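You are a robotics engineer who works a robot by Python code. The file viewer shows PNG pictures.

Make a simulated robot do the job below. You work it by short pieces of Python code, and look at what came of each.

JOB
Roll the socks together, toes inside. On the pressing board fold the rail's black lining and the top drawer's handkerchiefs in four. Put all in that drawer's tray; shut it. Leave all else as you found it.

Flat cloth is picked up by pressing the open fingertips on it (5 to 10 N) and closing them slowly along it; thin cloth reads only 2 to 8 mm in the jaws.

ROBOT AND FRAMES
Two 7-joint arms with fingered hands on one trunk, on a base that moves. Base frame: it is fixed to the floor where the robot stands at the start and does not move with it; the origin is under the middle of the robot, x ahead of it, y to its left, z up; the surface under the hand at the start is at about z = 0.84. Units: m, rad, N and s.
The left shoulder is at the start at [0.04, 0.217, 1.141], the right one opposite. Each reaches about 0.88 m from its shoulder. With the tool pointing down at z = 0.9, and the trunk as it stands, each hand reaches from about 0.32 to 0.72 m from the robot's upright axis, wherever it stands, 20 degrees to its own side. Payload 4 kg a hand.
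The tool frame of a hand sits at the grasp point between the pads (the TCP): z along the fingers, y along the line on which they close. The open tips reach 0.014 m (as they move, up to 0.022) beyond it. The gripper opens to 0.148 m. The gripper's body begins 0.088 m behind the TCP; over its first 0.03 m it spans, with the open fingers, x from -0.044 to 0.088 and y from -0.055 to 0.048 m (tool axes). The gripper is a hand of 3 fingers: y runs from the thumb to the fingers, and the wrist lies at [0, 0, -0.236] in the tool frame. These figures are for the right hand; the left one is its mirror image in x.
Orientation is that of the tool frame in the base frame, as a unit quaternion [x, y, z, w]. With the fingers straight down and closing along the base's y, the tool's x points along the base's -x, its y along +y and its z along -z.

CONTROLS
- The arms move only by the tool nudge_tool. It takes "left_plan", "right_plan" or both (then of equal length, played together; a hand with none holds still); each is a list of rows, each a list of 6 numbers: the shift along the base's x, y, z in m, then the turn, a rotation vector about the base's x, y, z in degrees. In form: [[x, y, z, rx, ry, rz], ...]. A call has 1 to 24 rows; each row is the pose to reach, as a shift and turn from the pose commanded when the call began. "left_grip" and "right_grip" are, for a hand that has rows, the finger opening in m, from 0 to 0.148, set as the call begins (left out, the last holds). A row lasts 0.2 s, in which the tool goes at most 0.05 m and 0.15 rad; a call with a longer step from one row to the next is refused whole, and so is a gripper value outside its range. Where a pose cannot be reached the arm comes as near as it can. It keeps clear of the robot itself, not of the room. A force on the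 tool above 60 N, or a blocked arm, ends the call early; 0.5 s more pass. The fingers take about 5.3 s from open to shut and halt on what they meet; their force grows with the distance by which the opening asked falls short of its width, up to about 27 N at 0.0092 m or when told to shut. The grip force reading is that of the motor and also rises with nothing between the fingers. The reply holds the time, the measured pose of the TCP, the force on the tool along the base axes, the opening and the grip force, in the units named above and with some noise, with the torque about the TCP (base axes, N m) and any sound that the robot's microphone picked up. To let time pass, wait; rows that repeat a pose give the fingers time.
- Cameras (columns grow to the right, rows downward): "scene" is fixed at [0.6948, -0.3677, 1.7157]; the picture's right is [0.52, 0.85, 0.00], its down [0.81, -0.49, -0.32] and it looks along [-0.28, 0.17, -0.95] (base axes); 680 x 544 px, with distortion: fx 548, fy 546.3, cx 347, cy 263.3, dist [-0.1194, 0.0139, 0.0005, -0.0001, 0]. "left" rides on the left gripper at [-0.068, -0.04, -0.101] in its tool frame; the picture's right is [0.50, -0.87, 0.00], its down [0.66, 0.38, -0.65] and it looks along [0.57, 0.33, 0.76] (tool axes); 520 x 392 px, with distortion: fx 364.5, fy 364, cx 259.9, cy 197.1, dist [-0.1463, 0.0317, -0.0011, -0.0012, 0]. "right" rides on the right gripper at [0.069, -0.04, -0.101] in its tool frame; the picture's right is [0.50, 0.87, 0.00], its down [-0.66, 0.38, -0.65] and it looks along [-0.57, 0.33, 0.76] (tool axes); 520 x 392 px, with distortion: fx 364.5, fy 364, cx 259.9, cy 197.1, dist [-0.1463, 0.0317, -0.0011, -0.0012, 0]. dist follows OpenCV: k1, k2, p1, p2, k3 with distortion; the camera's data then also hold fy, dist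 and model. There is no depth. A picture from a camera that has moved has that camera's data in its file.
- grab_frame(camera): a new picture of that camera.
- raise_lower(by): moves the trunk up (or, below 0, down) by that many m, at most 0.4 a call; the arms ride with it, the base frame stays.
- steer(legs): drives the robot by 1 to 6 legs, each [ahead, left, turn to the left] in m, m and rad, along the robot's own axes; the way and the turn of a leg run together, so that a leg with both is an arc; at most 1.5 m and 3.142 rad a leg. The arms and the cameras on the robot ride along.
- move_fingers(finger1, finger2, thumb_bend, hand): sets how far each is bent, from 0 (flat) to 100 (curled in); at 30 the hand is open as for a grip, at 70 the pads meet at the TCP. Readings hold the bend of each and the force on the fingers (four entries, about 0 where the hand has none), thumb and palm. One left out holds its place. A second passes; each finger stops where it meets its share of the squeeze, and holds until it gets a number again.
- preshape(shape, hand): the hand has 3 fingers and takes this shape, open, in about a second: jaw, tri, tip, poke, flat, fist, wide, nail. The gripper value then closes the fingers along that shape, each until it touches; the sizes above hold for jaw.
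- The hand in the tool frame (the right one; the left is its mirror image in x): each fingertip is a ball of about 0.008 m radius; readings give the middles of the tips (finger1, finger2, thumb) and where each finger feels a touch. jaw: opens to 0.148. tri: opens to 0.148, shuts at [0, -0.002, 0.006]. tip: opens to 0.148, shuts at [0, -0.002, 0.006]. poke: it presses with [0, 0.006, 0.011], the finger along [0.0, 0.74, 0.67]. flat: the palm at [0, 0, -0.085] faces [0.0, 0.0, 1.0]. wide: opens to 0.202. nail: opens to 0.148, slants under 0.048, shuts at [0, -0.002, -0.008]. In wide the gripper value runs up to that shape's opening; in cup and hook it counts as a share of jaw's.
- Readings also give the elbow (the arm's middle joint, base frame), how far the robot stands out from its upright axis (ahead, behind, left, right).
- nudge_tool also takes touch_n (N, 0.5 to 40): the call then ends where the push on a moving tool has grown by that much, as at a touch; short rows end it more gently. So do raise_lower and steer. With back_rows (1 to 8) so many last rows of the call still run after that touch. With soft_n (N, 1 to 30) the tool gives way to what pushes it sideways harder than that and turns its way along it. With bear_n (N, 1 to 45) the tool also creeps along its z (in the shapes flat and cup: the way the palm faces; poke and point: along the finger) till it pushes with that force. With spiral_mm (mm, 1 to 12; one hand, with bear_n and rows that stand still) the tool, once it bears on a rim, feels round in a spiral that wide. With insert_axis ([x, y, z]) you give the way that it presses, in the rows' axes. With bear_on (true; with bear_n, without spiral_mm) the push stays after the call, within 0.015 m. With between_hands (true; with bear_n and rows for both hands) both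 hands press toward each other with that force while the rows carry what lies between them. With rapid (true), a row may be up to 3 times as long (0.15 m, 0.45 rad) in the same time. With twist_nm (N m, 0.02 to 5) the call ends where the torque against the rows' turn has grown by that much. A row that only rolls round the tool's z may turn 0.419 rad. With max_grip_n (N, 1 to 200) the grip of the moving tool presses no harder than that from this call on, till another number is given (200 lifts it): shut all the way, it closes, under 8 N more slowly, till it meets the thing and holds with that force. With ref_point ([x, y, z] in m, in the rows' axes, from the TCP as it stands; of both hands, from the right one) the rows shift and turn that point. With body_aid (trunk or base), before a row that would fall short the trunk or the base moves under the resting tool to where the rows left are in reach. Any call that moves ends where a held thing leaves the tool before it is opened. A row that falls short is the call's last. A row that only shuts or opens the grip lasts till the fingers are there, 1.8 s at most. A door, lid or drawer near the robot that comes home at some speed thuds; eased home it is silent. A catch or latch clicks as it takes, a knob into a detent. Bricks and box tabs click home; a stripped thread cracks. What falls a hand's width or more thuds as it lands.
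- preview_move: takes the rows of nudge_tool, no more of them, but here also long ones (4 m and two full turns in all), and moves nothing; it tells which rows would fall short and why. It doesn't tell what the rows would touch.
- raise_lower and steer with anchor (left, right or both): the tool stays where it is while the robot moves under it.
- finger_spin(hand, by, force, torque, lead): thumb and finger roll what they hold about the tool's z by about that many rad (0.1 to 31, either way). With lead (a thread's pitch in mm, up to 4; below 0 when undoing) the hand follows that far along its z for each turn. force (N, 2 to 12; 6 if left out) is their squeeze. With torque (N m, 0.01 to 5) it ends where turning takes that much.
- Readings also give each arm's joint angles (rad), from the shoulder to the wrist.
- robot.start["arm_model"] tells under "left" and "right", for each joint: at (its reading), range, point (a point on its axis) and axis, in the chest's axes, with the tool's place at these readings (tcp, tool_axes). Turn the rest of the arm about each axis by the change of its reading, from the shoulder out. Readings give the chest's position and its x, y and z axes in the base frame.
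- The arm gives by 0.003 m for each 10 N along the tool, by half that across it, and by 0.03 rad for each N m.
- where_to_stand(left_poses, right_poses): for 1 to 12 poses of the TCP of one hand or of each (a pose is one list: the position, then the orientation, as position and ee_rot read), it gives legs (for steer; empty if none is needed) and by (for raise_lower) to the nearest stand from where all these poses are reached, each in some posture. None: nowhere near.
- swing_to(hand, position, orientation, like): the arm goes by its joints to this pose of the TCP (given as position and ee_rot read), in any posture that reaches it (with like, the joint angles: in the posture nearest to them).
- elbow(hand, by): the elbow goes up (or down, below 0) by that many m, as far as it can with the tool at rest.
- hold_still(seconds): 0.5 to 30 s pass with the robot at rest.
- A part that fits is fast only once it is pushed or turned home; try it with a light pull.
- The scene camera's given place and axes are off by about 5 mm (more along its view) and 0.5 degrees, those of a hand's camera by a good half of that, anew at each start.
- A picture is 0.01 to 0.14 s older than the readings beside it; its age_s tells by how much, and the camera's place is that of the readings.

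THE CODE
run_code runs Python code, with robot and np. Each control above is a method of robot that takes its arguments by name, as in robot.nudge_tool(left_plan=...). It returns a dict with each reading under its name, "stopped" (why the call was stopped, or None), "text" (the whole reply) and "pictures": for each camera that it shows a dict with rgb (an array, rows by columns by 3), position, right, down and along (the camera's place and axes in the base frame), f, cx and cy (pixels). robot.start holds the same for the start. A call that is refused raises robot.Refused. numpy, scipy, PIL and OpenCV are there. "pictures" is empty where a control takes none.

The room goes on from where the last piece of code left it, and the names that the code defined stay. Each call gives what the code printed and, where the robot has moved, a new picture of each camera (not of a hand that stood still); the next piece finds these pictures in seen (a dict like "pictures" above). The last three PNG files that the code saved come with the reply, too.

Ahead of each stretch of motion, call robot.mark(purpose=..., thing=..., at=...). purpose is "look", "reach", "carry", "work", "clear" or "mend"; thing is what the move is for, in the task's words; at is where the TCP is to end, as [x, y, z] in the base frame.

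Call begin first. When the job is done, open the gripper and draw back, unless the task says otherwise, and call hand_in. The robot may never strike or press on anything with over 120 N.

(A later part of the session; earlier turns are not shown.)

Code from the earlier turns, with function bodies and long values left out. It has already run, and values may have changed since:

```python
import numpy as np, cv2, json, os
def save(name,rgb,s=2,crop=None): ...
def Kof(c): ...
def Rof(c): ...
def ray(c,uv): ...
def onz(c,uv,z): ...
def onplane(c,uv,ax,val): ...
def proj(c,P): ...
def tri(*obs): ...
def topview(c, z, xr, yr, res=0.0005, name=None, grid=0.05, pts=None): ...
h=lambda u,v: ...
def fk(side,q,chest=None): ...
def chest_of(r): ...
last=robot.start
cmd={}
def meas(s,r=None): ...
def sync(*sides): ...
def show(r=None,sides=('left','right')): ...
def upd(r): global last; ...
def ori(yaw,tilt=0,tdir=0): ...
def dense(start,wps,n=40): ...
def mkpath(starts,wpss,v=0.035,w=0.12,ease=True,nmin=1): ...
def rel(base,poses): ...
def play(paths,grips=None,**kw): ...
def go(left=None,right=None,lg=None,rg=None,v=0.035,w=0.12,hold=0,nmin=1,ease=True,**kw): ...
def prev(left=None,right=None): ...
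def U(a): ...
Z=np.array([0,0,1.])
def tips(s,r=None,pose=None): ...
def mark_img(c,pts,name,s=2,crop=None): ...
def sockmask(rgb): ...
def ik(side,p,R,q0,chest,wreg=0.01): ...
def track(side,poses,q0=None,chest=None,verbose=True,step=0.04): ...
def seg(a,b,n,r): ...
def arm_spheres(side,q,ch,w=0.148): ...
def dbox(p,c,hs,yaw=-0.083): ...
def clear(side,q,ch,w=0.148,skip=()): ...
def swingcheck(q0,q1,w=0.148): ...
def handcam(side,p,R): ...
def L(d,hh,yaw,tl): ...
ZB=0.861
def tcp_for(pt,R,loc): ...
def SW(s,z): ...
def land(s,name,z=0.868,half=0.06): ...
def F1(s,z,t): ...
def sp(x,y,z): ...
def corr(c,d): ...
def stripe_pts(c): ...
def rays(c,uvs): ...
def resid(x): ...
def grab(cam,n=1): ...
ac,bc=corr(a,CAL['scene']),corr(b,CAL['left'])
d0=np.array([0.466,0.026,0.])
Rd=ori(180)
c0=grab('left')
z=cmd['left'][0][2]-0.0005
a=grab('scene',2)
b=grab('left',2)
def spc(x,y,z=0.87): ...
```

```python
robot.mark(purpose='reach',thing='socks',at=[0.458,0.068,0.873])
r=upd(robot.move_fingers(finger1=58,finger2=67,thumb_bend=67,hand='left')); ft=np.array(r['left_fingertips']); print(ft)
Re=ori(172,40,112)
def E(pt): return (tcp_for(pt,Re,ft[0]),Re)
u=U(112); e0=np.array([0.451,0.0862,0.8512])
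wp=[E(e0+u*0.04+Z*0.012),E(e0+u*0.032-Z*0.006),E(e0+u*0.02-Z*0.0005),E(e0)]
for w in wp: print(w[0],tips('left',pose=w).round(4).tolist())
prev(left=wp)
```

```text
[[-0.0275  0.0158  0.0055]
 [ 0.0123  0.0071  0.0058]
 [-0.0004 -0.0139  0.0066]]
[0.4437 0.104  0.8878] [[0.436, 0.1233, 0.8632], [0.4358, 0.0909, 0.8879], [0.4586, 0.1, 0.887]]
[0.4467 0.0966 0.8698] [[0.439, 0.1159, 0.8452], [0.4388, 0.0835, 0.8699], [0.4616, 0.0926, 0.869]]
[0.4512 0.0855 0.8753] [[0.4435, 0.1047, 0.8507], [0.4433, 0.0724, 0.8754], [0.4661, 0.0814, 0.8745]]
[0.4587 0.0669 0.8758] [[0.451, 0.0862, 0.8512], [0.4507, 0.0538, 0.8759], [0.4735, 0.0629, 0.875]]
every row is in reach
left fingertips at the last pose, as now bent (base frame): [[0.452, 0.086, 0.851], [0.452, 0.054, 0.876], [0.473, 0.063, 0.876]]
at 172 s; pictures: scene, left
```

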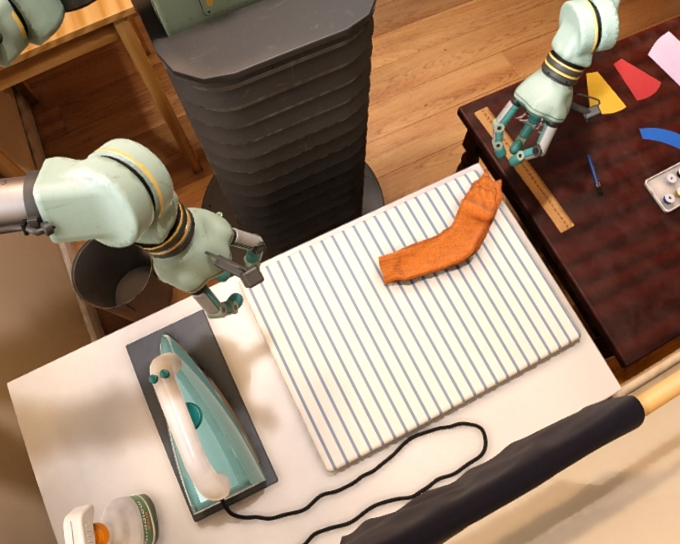

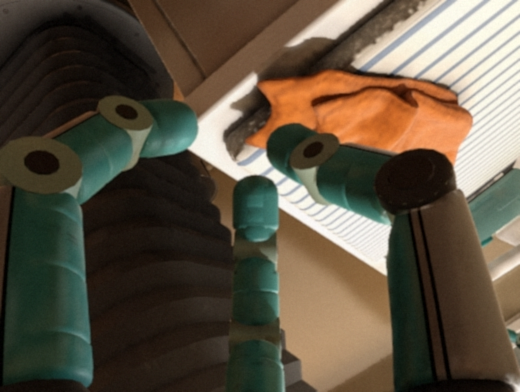

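```python
def E(pt,t): R=ori(172,t,112); return (tcp_for(pt,R,ft[0]),R)
wp=[E(e0+u*0.04+Z*0.012,45),E(e0+u*0.033-Z*0.004,54),E(e0+u*0.02+Z*0.0005,54),E(e0+u*0.004+Z*0.0008,52),E(e0,42)]
for w in wp: print(w[0],tips('left',pose=w).round(4).tolist())
prev(left=wp)
r=go(left=wp[:2],v=0.012,w=0.08); 
r=go(left=wp[2:],v=0.005,w=0.05,touch_n=5); show(sides=['left'])
save('b.png',grab('left',2)['rgb'],2)
```

```text
[0.4429 0.1061 0.8895] [[0.436, 0.1233, 0.8632], [0.4349, 0.093, 0.8904], [0.4577, 0.102, 0.8895]]
[0.4439 0.1036 0.8761] [[0.4386, 0.1168, 0.8472], [0.4358, 0.0908, 0.8784], [0.4587, 0.0996, 0.8776]]
[0.4488 0.0916 0.8806] [[0.4435, 0.1047, 0.8517], [0.4407, 0.0787, 0.8829], [0.4636, 0.0876, 0.8821]]
[0.4551 0.0758 0.8804] [[0.4495, 0.0899, 0.852], [0.4471, 0.0629, 0.8824], [0.4699, 0.0718, 0.8815]]
[0.4584 0.0677 0.8765] [[0.451, 0.0862, 0.8512], [0.4504, 0.0546, 0.877], [0.4732, 0.0637, 0.876]]
every row is in reach
left fingertips at the last pose, as now bent (base frame): [[0.452, 0.086, 0.851], [0.451, 0.055, 0.877], [0.473, 0.064, 0.877]]
t 176.6 stopped None
left p [0.4585 0.0678 0.8763] z [ 0.25 -0.62 -0.75] y [-0.94  0.02 -0.33] F [1.0, 0.1, 0.5] w 0.0252 gf 0.0 ff [0.0, 0.1, 0.0, 0.1, 0.0, 0.1] 
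    q [1.089, 1.286, -1.775, 2.018, -1.681, 0.424, 0.335] elb [0.239, 0.389, 1.204]
at 177 s; pictures: scene, left, b.png
```

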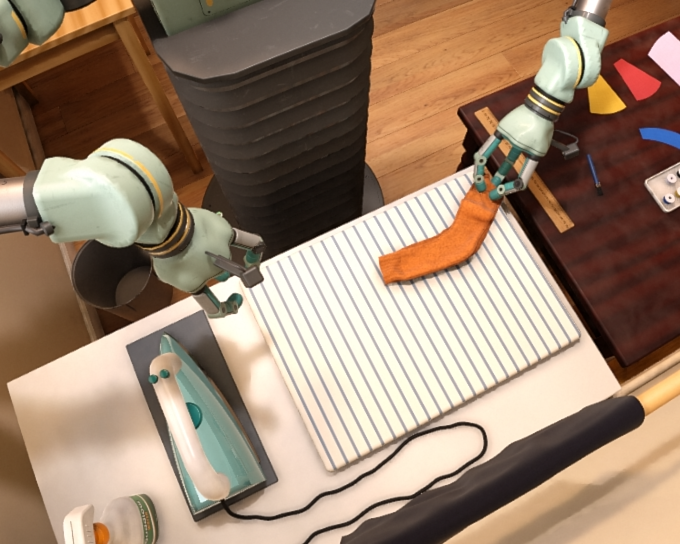

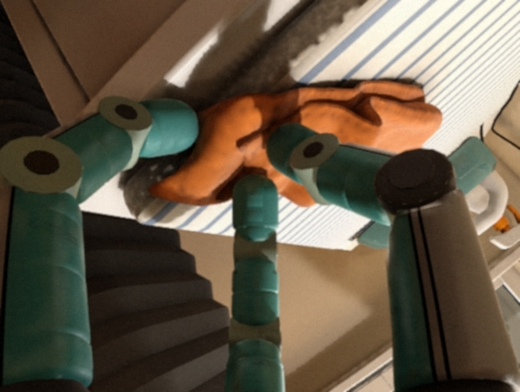

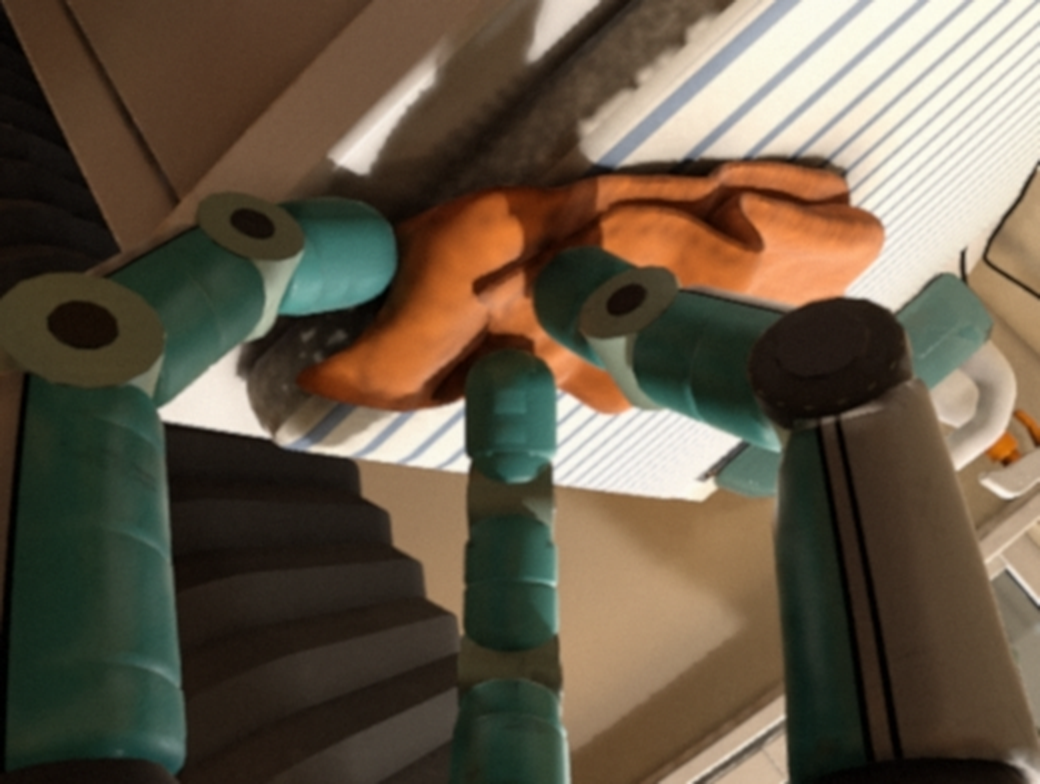

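```python
robot.mark(purpose='reach',thing='socks',at=[0.458,0.066,0.884])
r=go(left=[E(e0+Z*0.008,40),E(e0+Z*0.016-u*0.002,32)],v=0.004,w=0.05); print(tips('left'))
c0=grab('left')
r=upd(robot.move_fingers(finger1=71,hand='left')); print(r['left_fingertips'],r['left_finger forces'],r['left_grasp_force'])
save('a.png',c0['rgb'],2); save('b.png',grab('left')['rgb'],2)
```

```text
STOP: stopped in row 4 (left hand): the held thing left the tool; the commanded pose is now the measured one
[[0.4506 0.0849 0.8635]
 [0.4509 0.0513 0.8866]
 [0.4737 0.0604 0.8855]]
[[-0.0236, 0.013, 0.0105], [0.0123, 0.0071, 0.0058], [-0.0004, -0.0139, 0.0066]] [6.2, 0.0, 0.0, 0.0, 0.0, 0.0] 2.8
at 179 s; pictures: scene, left, a.png, b.png
```

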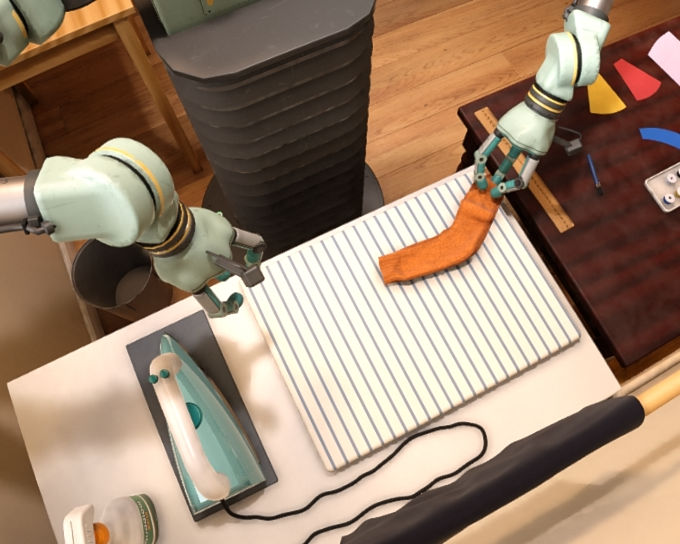

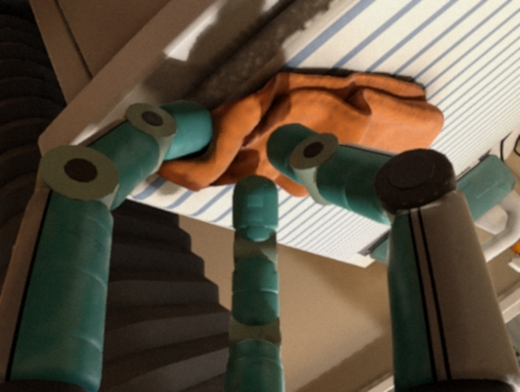

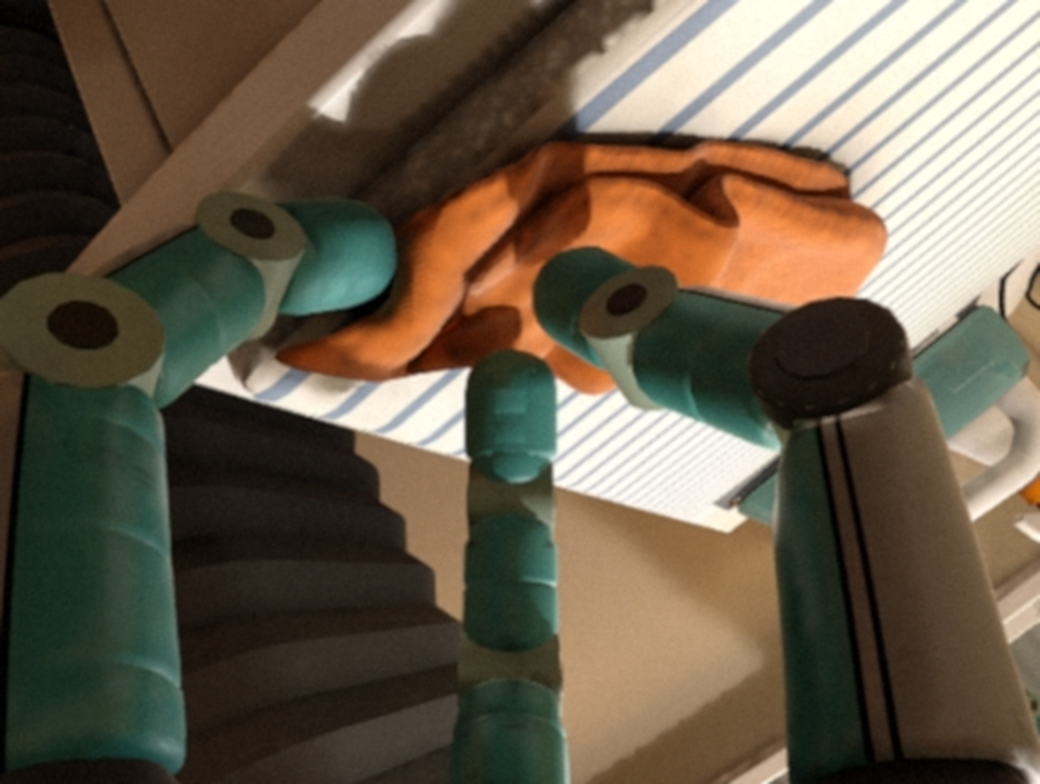

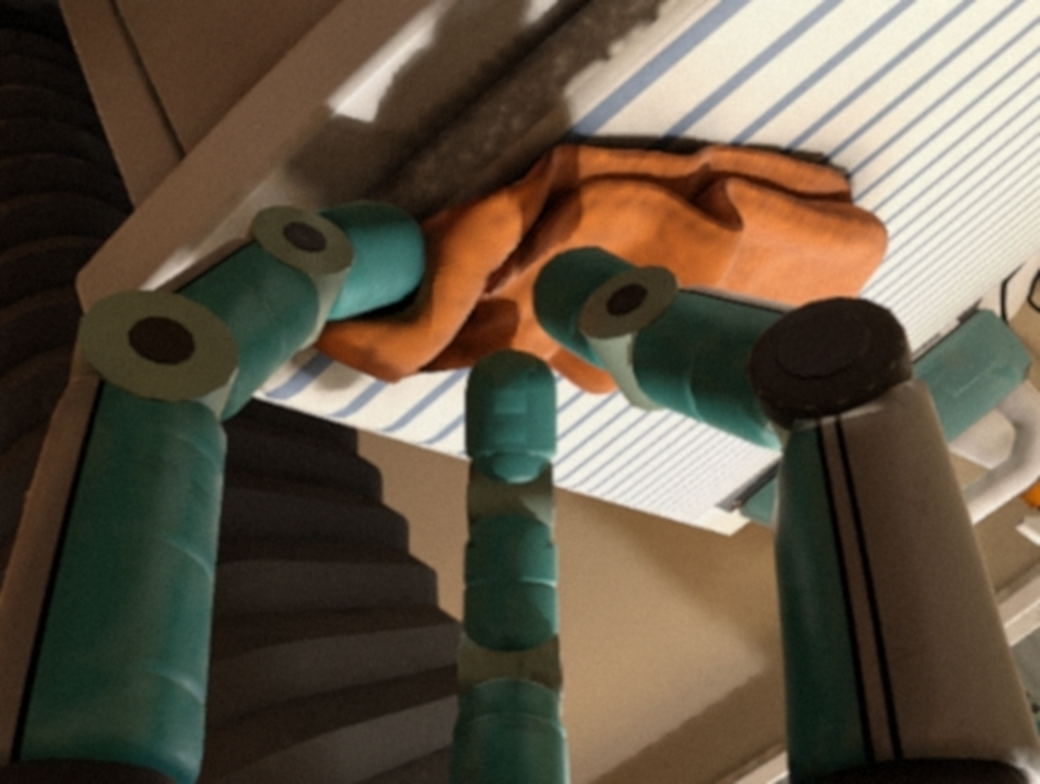

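```python
import re
_play0=play
def play(paths,grips=None,resume=False,**kw):
    r=_play0(paths,grips,**kw); k=0
    while resume and r['stopped'] and 'held thing' in r['stopped'] and k<4:
        s0=next(iter(paths)); p,R=cmd[s0]
        dd=[np.linalg.norm(P-p)+0.1*(Q*R.inv()).magnitude() for P,Q in paths[s0]]; i=int(np.argmin(dd))
        paths={s:paths[s][min(i+1,len(paths[s])-1):] for s in paths}
        for s in paths: paths[s]=mkpath({s:cmd[s]},{s:[paths[s][0]]},0.045,0.14,False)[s][:-1]+paths[s]
        n=max(len(v) for v in paths.values())
        for s in paths: paths[s]=[paths[s][0]]*(n-len(paths[s]))+paths[s]
        r=_play0(paths,None,**kw); k+=1
    return r
sync('left'); ft2=np.array(last['left_fingertips']); fm=(ft2[1]+ft2[2])/2
def G2(pt,t): R=ori(173,t,113); return (tcp_for(pt,R,fm),R)
f0=tips('left')[1:].mean(0); print(f0)
wp=[G2([f0[0],f0[1],0.8835],22),G2([f0[0]-0.001,f0[1]+0.002,0.877],10)]
for w in wp: print(tips('left',pose=w).round(4).tolist())
r=go(left=wp,v=0.006,w=0.08,resume=True); print(r['left_fingertips'],r['left_finger forces'],r['left_ft_force'])
save('a.png',grab('left')['rgb'],2)
```

```text
[0.462  0.0592 0.8868]
[[0.4509, 0.0867, 0.8669], [0.4507, 0.0543, 0.884], [0.4733, 0.064, 0.883]]
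[[0.4488, 0.0913, 0.8669], [0.4498, 0.0562, 0.8774], [0.4722, 0.0661, 0.8766]]
[[-0.0132, 0.0071, 0.0101], [0.0123, 0.0071, 0.0058], [-0.0004, -0.0139, 0.0066]] [2.7, 0.0, 0.0, 0.1, 0.0, 0.0] [-0.9, 2.1, 2.8]
at 181 s; pictures: scene, left, a.png
```

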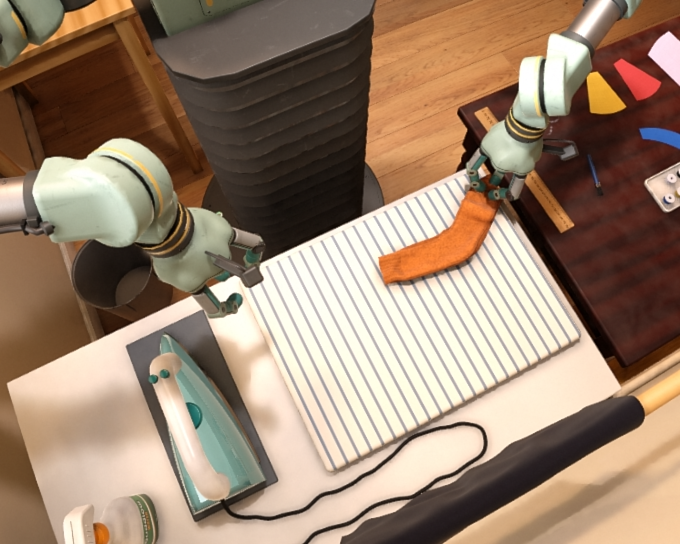

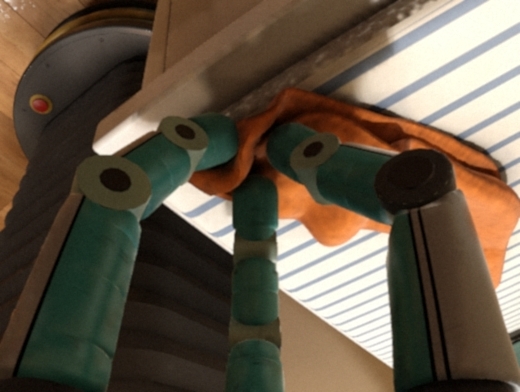

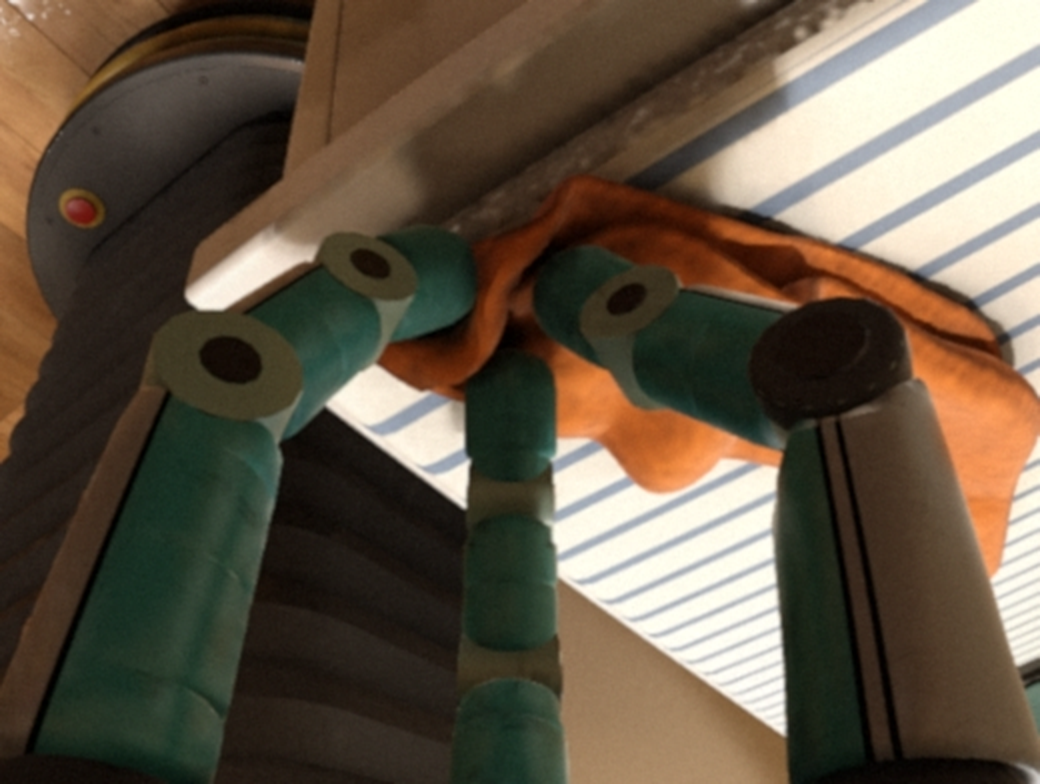

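```python
r=go(left=[G2([f0[0]-0.001,f0[1]+0.002,0.8735],3)],v=0.004,w=0.06,resume=True)
r=go(left=[cmd['left']],lg=0.0,hold=2,max_grip_n=10); show(sides=['left']); print(r['left_fingertips'])
save('a.png',grab('left')['rgb'],2)
```

```text
t 183.9 stopped None
left p [0.4583 0.0662 0.8804] z [ 0.02 -0.05 -1.  ] y [-0.99  0.12 -0.03] F [-1.4, 5.9, 6.0] w 0.0 gf 10.5 ff [6.9, 0.0, 0.0, 0.0, 0.0, 0.0] 
    q [1.393, 0.953, -1.883, 2.086, -2.309, 1.395, 0.773] elb [0.35, 0.318, 1.219]
[[-0.011, 0.0063, 0.012], [0.0046, 0.0024, 0.0061], [-0.0005, -0.0075, 0.0062]]
at 184 s; pictures: scene, left, a.png
```

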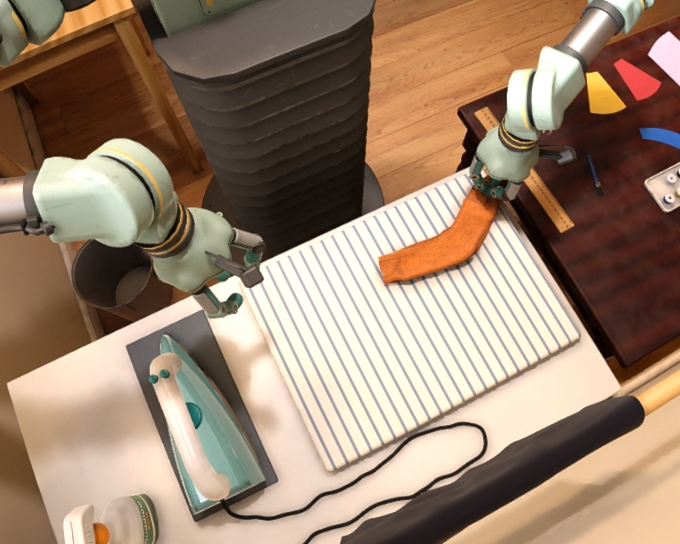

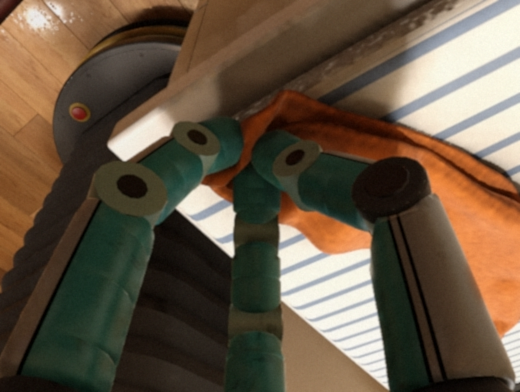

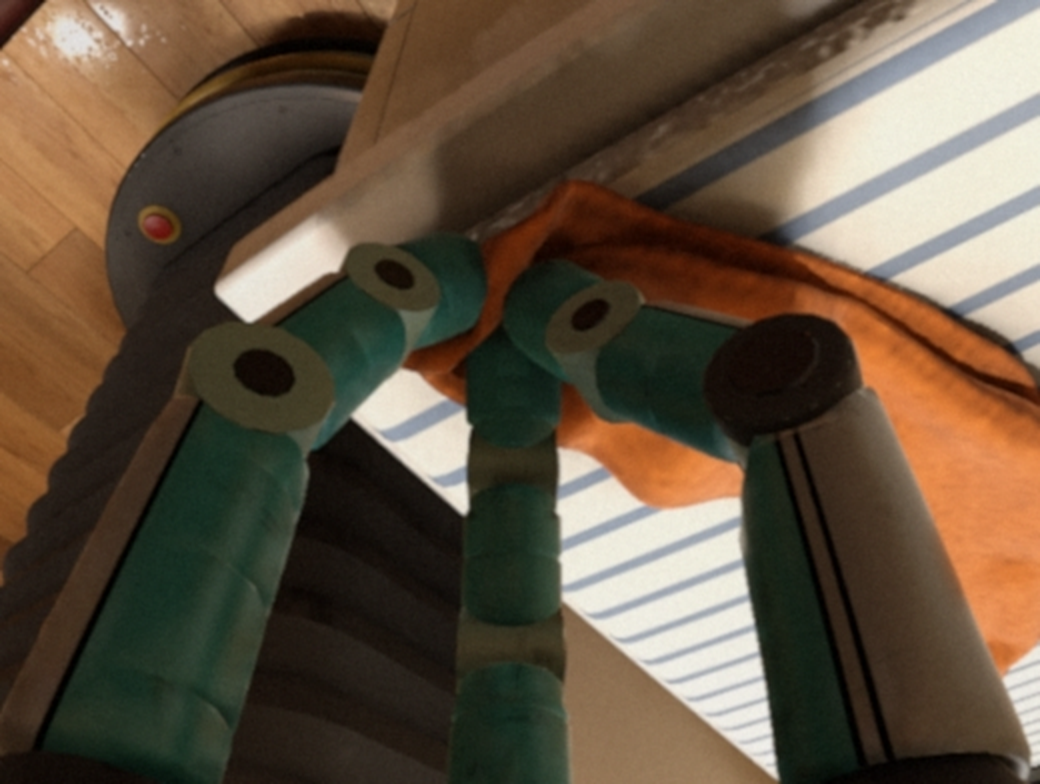

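```python
sync('left'); g0=cmd['left'][0].copy(); g0[2]=0
def F2(s,z,t): return (g0+U(-63)*s+Z*(ZB+z),ori(175,t,-63))
robot.mark(purpose='work',thing='socks',at=list(F2(0.012,0.045,18)[0]))
r=go(left=[F2(-0.002,0.024,0),F2(0.001,0.034,6),F2(0.012,0.046,20)],v=0.005,w=0.06,resume=True); show(sides=['left']); print(r['left_fingertips'])
save('a.png',grab('left')['rgb'],2); save('b.png',grab('scene')['rgb'],6,(400,140,560,280))
```

```text
t 186.6 stopped None
left p [0.4643 0.0531 0.9054] z [-0.16  0.3  -0.94] y [-0.98  0.06  0.18] F [0.4, 0.1, 1.4] w 0.0 gf 4.5 ff [0.0, 0.0, 0.1, 0.0, 0.1, 0.0] 
    q [1.548, 0.632, -2.023, 1.901, -2.201, 1.77, 0.735] elb [0.424, 0.224, 1.251]
[[-0.0096, 0.0059, 0.0114], [0.0046, 0.0024, 0.0061], [-0.0005, -0.0075, 0.0062]]
at 187 s; pictures: scene, left, a.png, b.png
```

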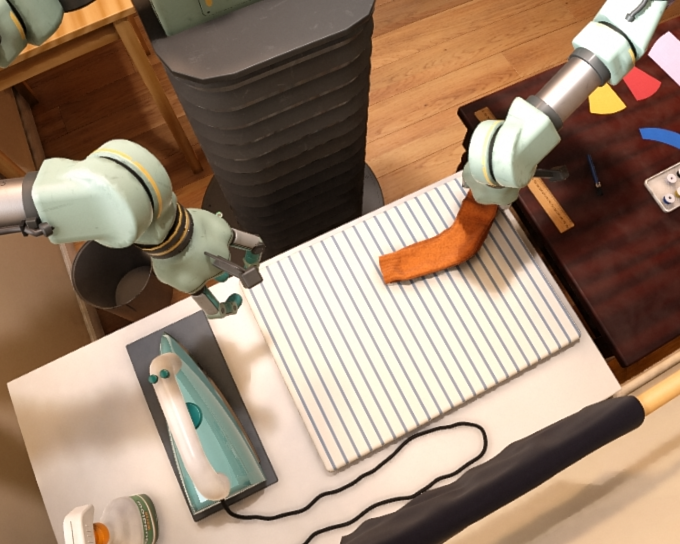

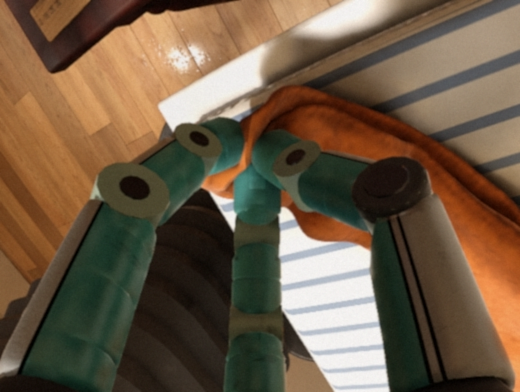

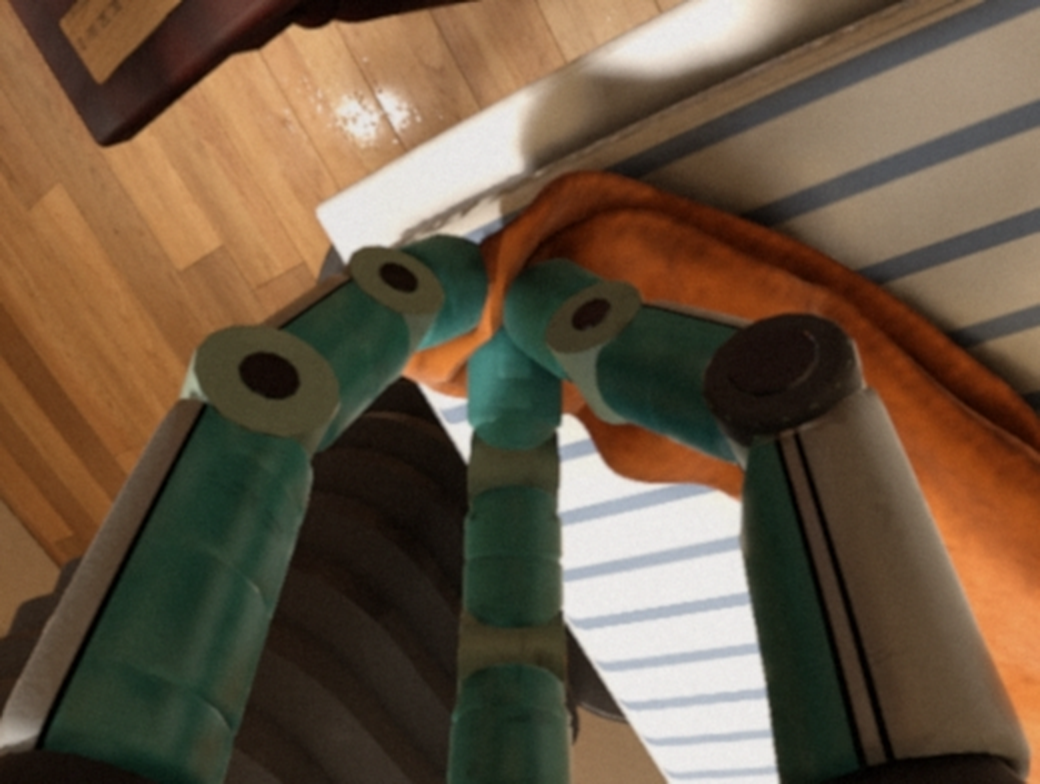

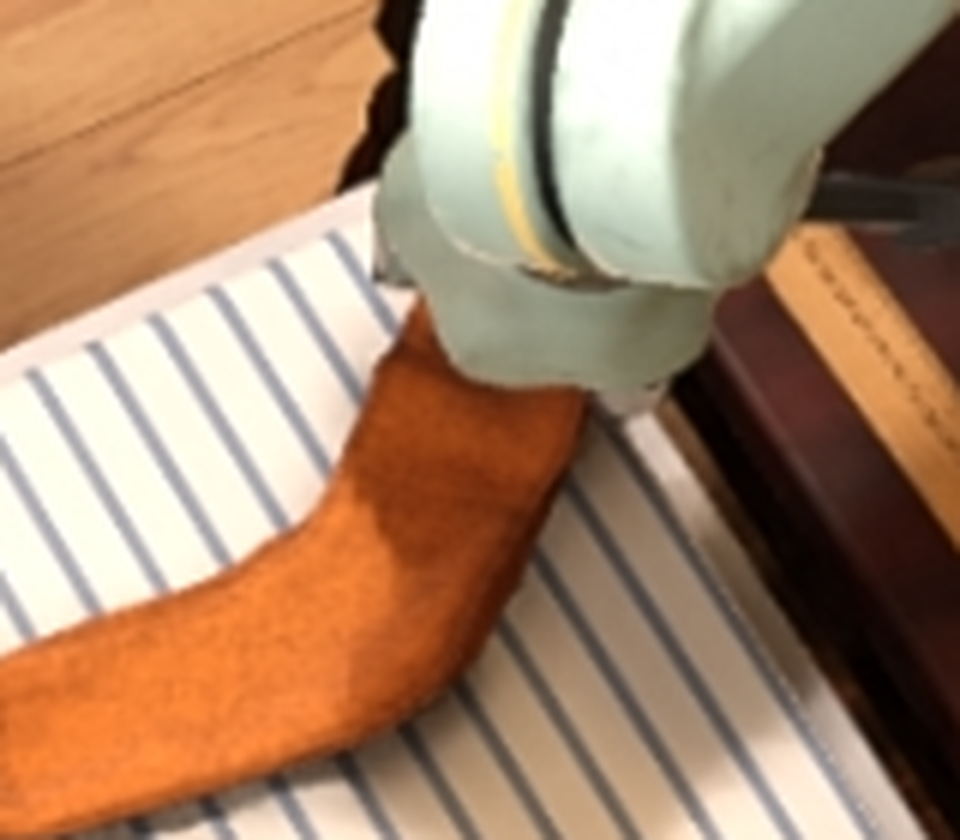

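```python
wp=[F2(0.020,0.054,40),F2(0.038,0.055,58),F2(0.058,0.047,68)]
prev(left=wp+[F2(0.075,0.034,70)])
robot.mark(purpose='work',thing='socks',at=list(wp[-1][0]))
r=go(left=wp,v=0.008,w=0.08,lg=0.0,max_grip_n=12); show(sides=['left']); print(r['left_fingertips'])
save('a.png',grab('left')['rgb'],2)
```

```text
every row is in reach
left fingertips at the last pose, as now bent (base frame): [[0.487, 0.011, 0.9], [0.487, 0.0, 0.888], [0.496, 0.005, 0.888]]
t 190.5 stopped None
left p [0.4848 0.013  0.9058] z [-0.42  0.82 -0.39] y [-0.85 -0.2   0.49] F [0.5, 0.4, 2.2] w 0.0 gf 5.7 ff [0.1, 0.0, 0.0, 0.0, 0.0, 0.0] 
    q [1.426, -0.103, -2.52, 0.96, -2.124, 2.47, -0.028] elb [0.447, -0.027, 1.194]
[[-0.0097, 0.0048, 0.0114], [0.0046, 0.0024, 0.0061], [-0.0005, -0.0075, 0.0062]]
at 191 s; pictures: scene, left, a.png
```

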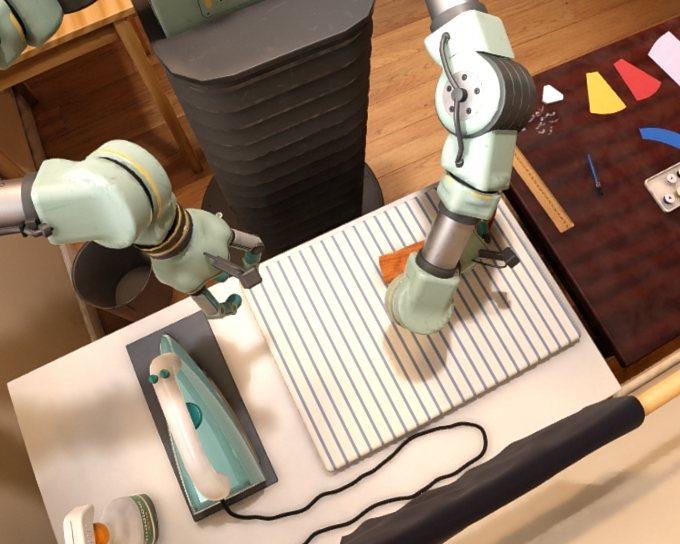

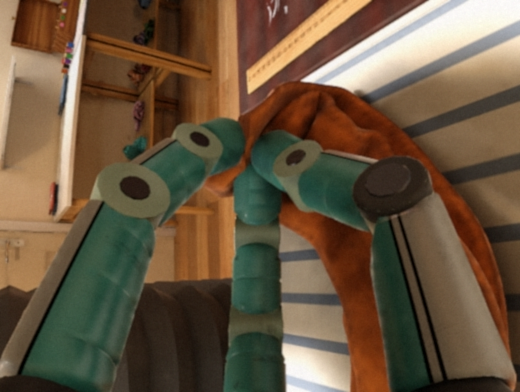

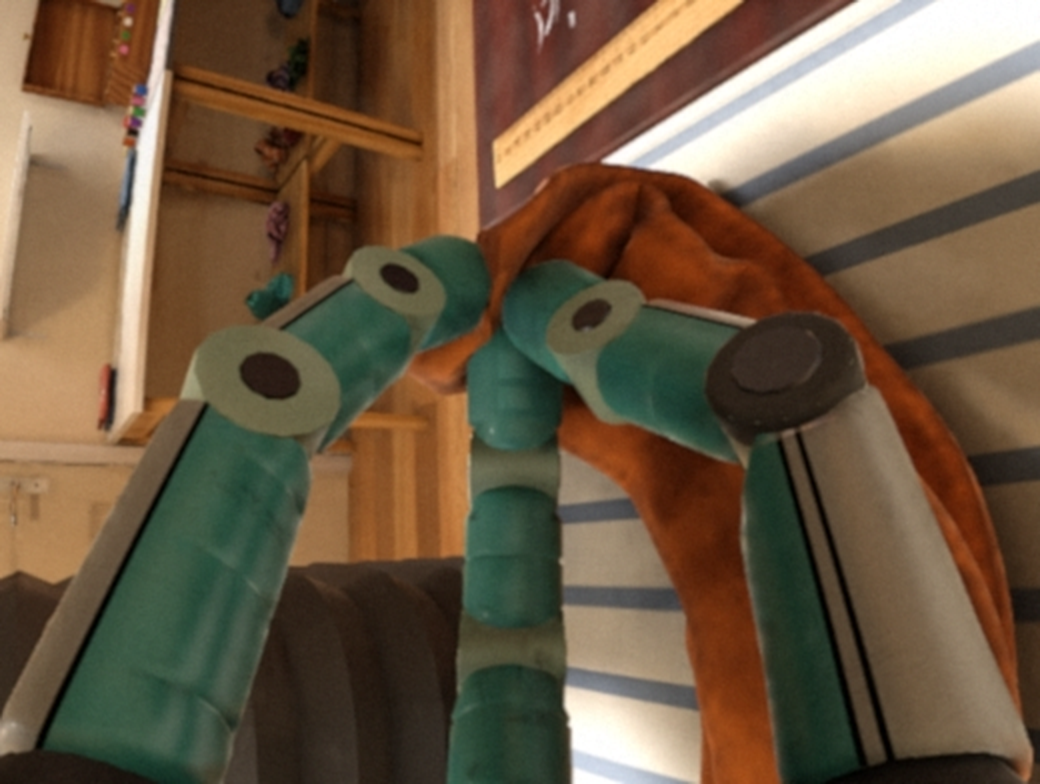

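```python
wp=[F2(0.073,0.039,69),F2(0.080,0.0315,69)]
robot.mark(purpose='work',thing='socks',at=list(wp[-1][0]))
r=go(left=wp,v=0.007,w=0.08); show(sides=['left'])
c0=grab('left')
r=upd(robot.move_fingers(finger1=58,hand='left')); print(r['left_fingertips'])
save('a.png',c0['rgb'],2); save('b.png',grab('left')['rgb'],2)
```

```text
t 192.5 stopped None
left p [ 0.4953 -0.0067  0.8902] z [-0.42  0.83 -0.37] y [-0.84 -0.21  0.49] F [0.4, 0.3, 2.4] w 0.0 gf 5.1 ff [0.1, 0.1, 0.0, 0.0, 0.0, 0.0] 
    q [1.314, -0.197, -2.56, 0.681, -2.265, 2.616, -0.284] elb [0.427, -0.059, 1.156]
[[-0.0241, 0.0139, 0.0108], [0.0028, 0.0056, 0.0058], [0.0003, -0.0061, 0.0052]]
at 194 s; pictures: scene, left, a.png, b.png
```

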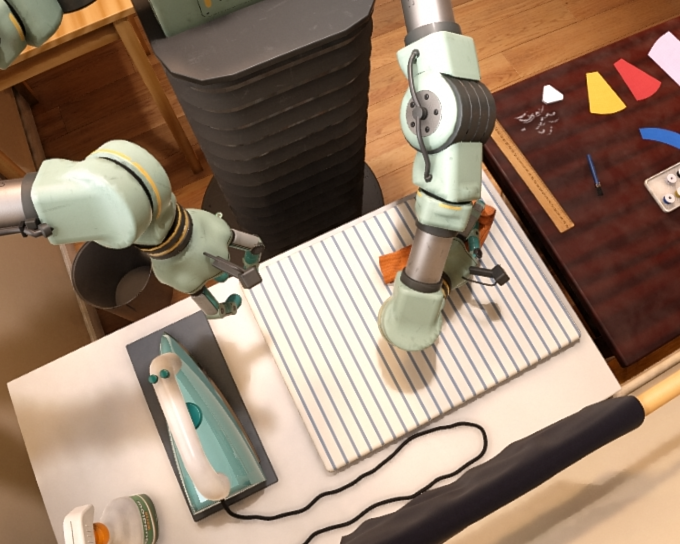

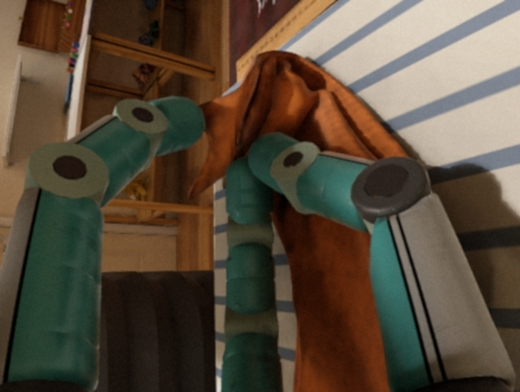

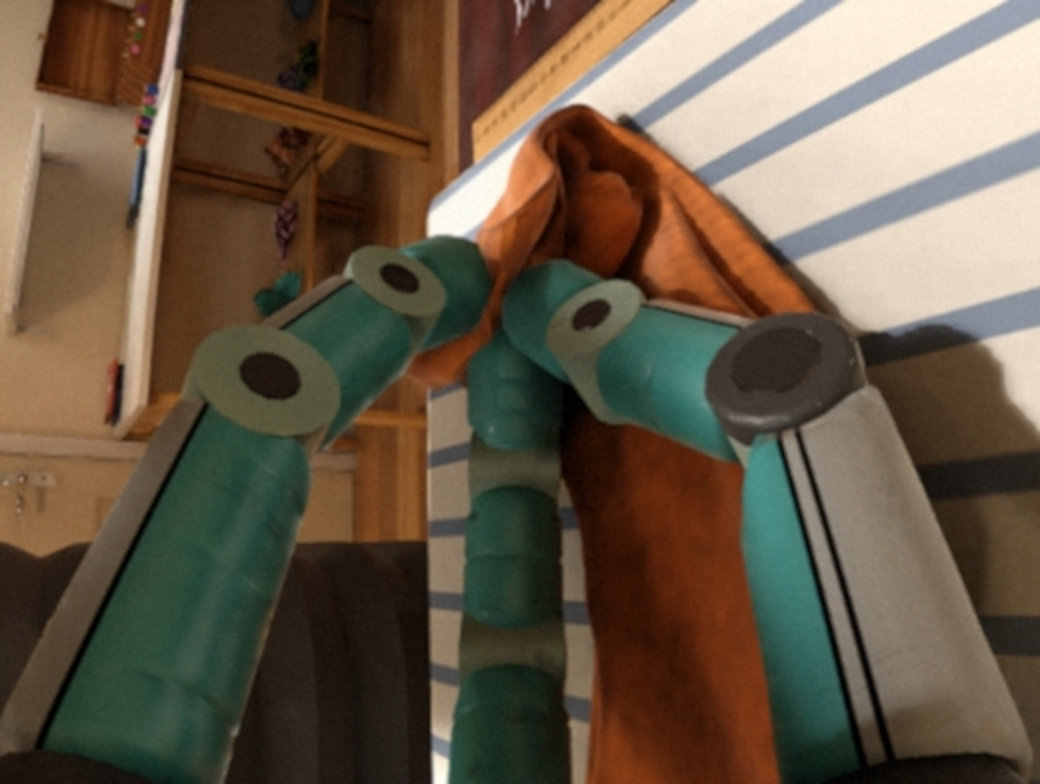

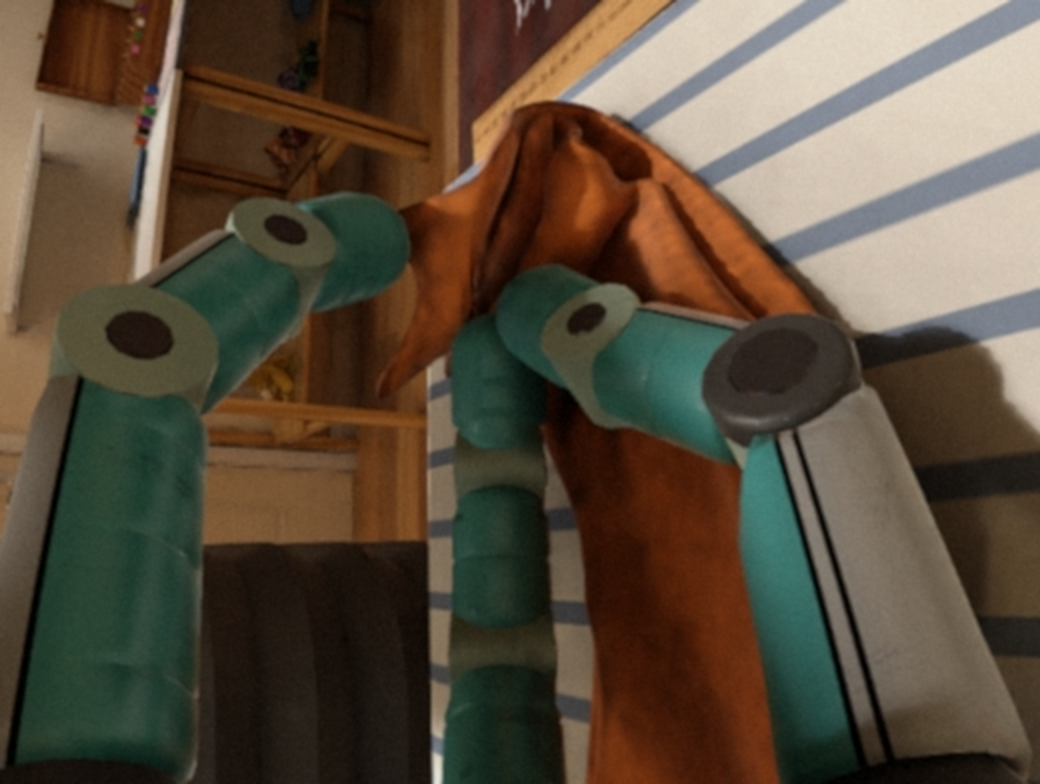

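```python
robot.mark(purpose='work',thing='socks',at=list(F2(0.04,0.08,-30)[0]))
r=go(left=[F2(0.10,0.038,66),F2(0.108,0.06,50),F2(0.085,0.085,15),F2(0.035,0.082,-30)],v=0.02,w=0.12,resume=True); sync('left'); show(sides=['left'])
a=grab('scene',2); b=grab('left',2); topview(a,0.880,(0.40,0.60),(-0.20,0.14),0.0003,'top.png',grid=0.02); save('b.png',b['rgb'],2)
```

```text
t 199.1 stopped None
left p [0.4749 0.0339 0.9404] z [ 0.22 -0.45 -0.86] y [-0.96  0.03 -0.26] F [1.2, -0.4, 0.5] w 0.0202 gf 0.1 ff [0.0, 0.0, 0.1, 0.0, 0.0, 0.0] 
    q [0.853, 1.168, -1.147, 2.206, -2.227, 1.171, 0.651] elb [0.259, 0.37, 1.168]
at 199 s; pictures: scene, left, top.png, b.png
```

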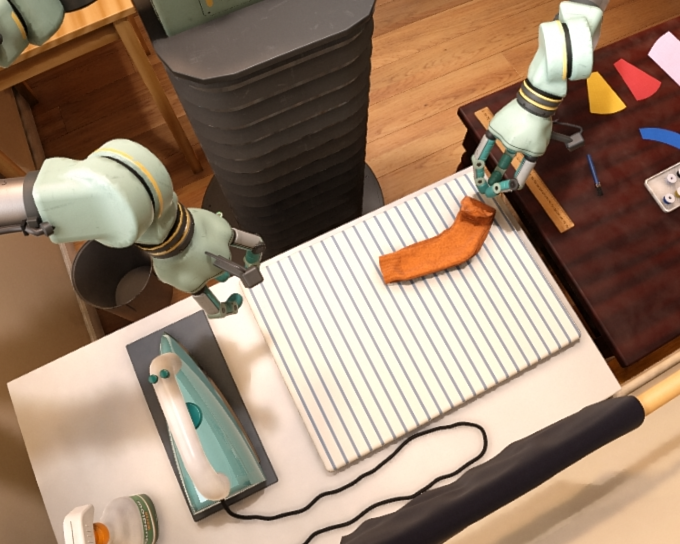

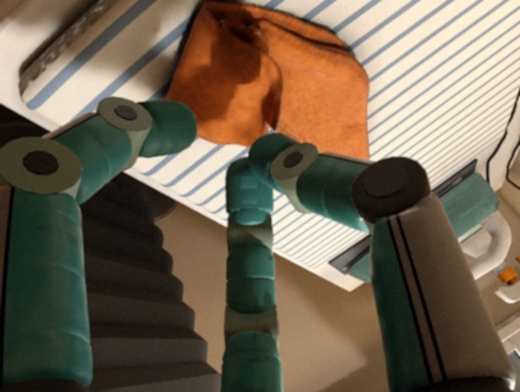

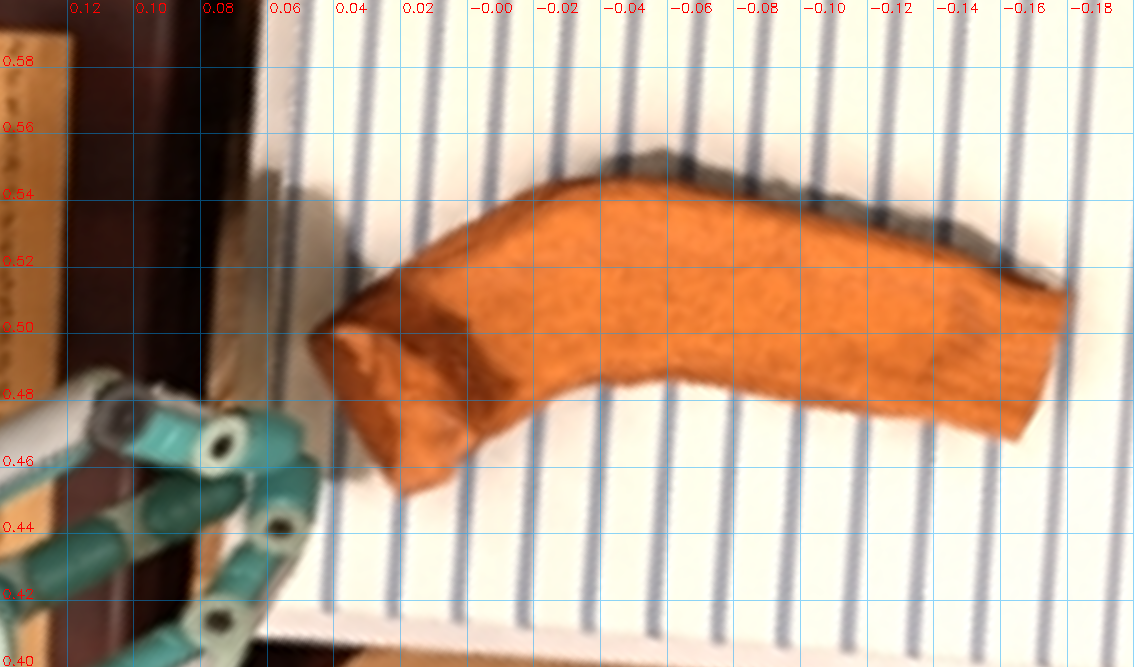

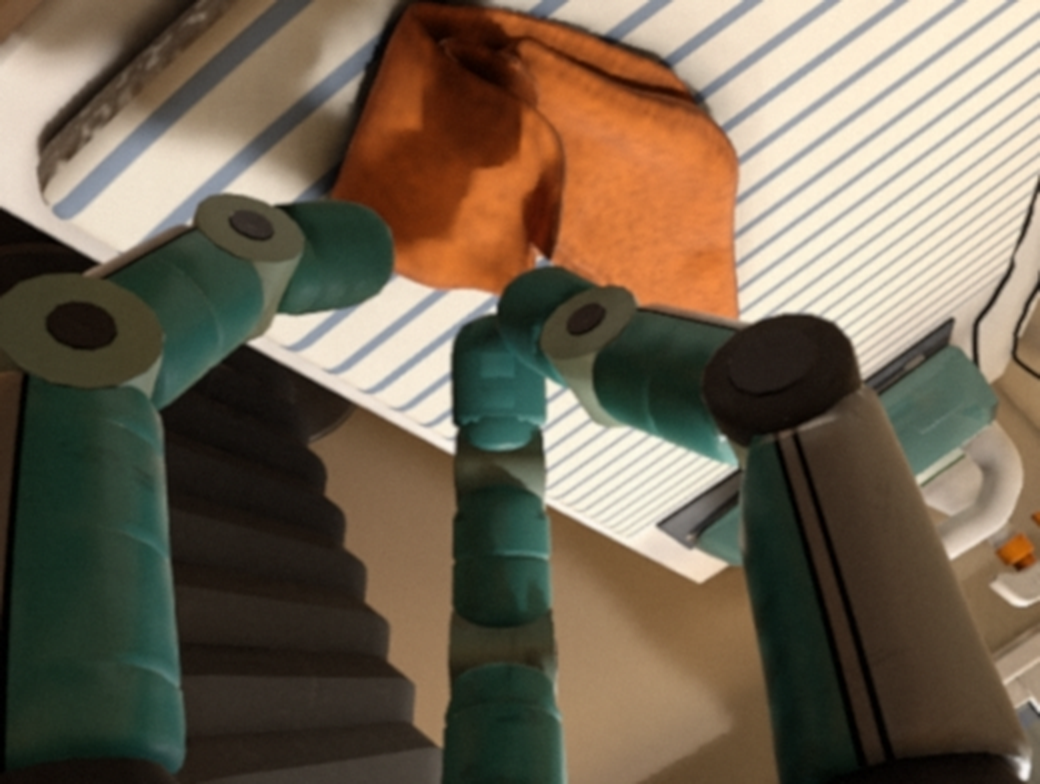

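```python
save('a.png',a['rgb'],12,(445,180,515,250)); save('b.png',b['rgb'],6,(150,0,330,160))
def spc(x,y,z=0.88): return proj(a,[x,y,z])[0]
print('fold far end',tri((a,spc(0.497,0.048)),(b,h(412,5))))
print('fold near end',tri((a,spc(0.451,0.02)),(b,h(333,195))))
def epi(c1,uv,c2,zs=(0.88,0.89,0.90,0.91,0.92)): return [(z,(proj(c2,onz(c1,uv,z))[0]).round(1).tolist(),onz(c1,uv,z)[:2].round(3).tolist()) for z in zs]
print(epi(b,h(560,150),a)); print(epi(b,h(505,290),a)); print(epi(b,h(440,45),a))
```

```text
fold far end (array([0.4982, 0.0524, 0.872 ]), [0.003, 0.003])
fold near end (array([0.4519, 0.0258, 0.8659]), [0.0048, 0.0048])
[(0.88, [475.7, 226.2], [0.506, 0.001]), (0.89, [482.1, 220.7], [0.506, 0.012]), (0.9, [488.6, 215.0], [0.505, 0.022]), (0.91, [495.2, 209.3], [0.505, 0.033]), (0.92, [501.8, 203.5], [0.505, 0.044])]
[(0.88, [448.5, 217.1], [0.469, -0.028]), (0.89, [456.8, 212.2], [0.472, -0.016]), (0.9, [465.2, 207.2], [0.474, -0.003]), (0.91, [473.7, 202.2], [0.477, 0.01]), (0.92, [482.4, 197.0], [0.479, 0.023])]
[(0.88, [495.7, 210.4], [0.5, 0.047]), (0.89, [500.6, 206.1], [0.5, 0.054]), (0.9, [505.6, 201.6], [0.5, 0.061]), (0.91, [510.7, 197.1], [0.501, 0.068]), (0.92, [515.8, 192.5], [0.501, 0.076])]
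at 199 s; pictures: a.png, b.png
```

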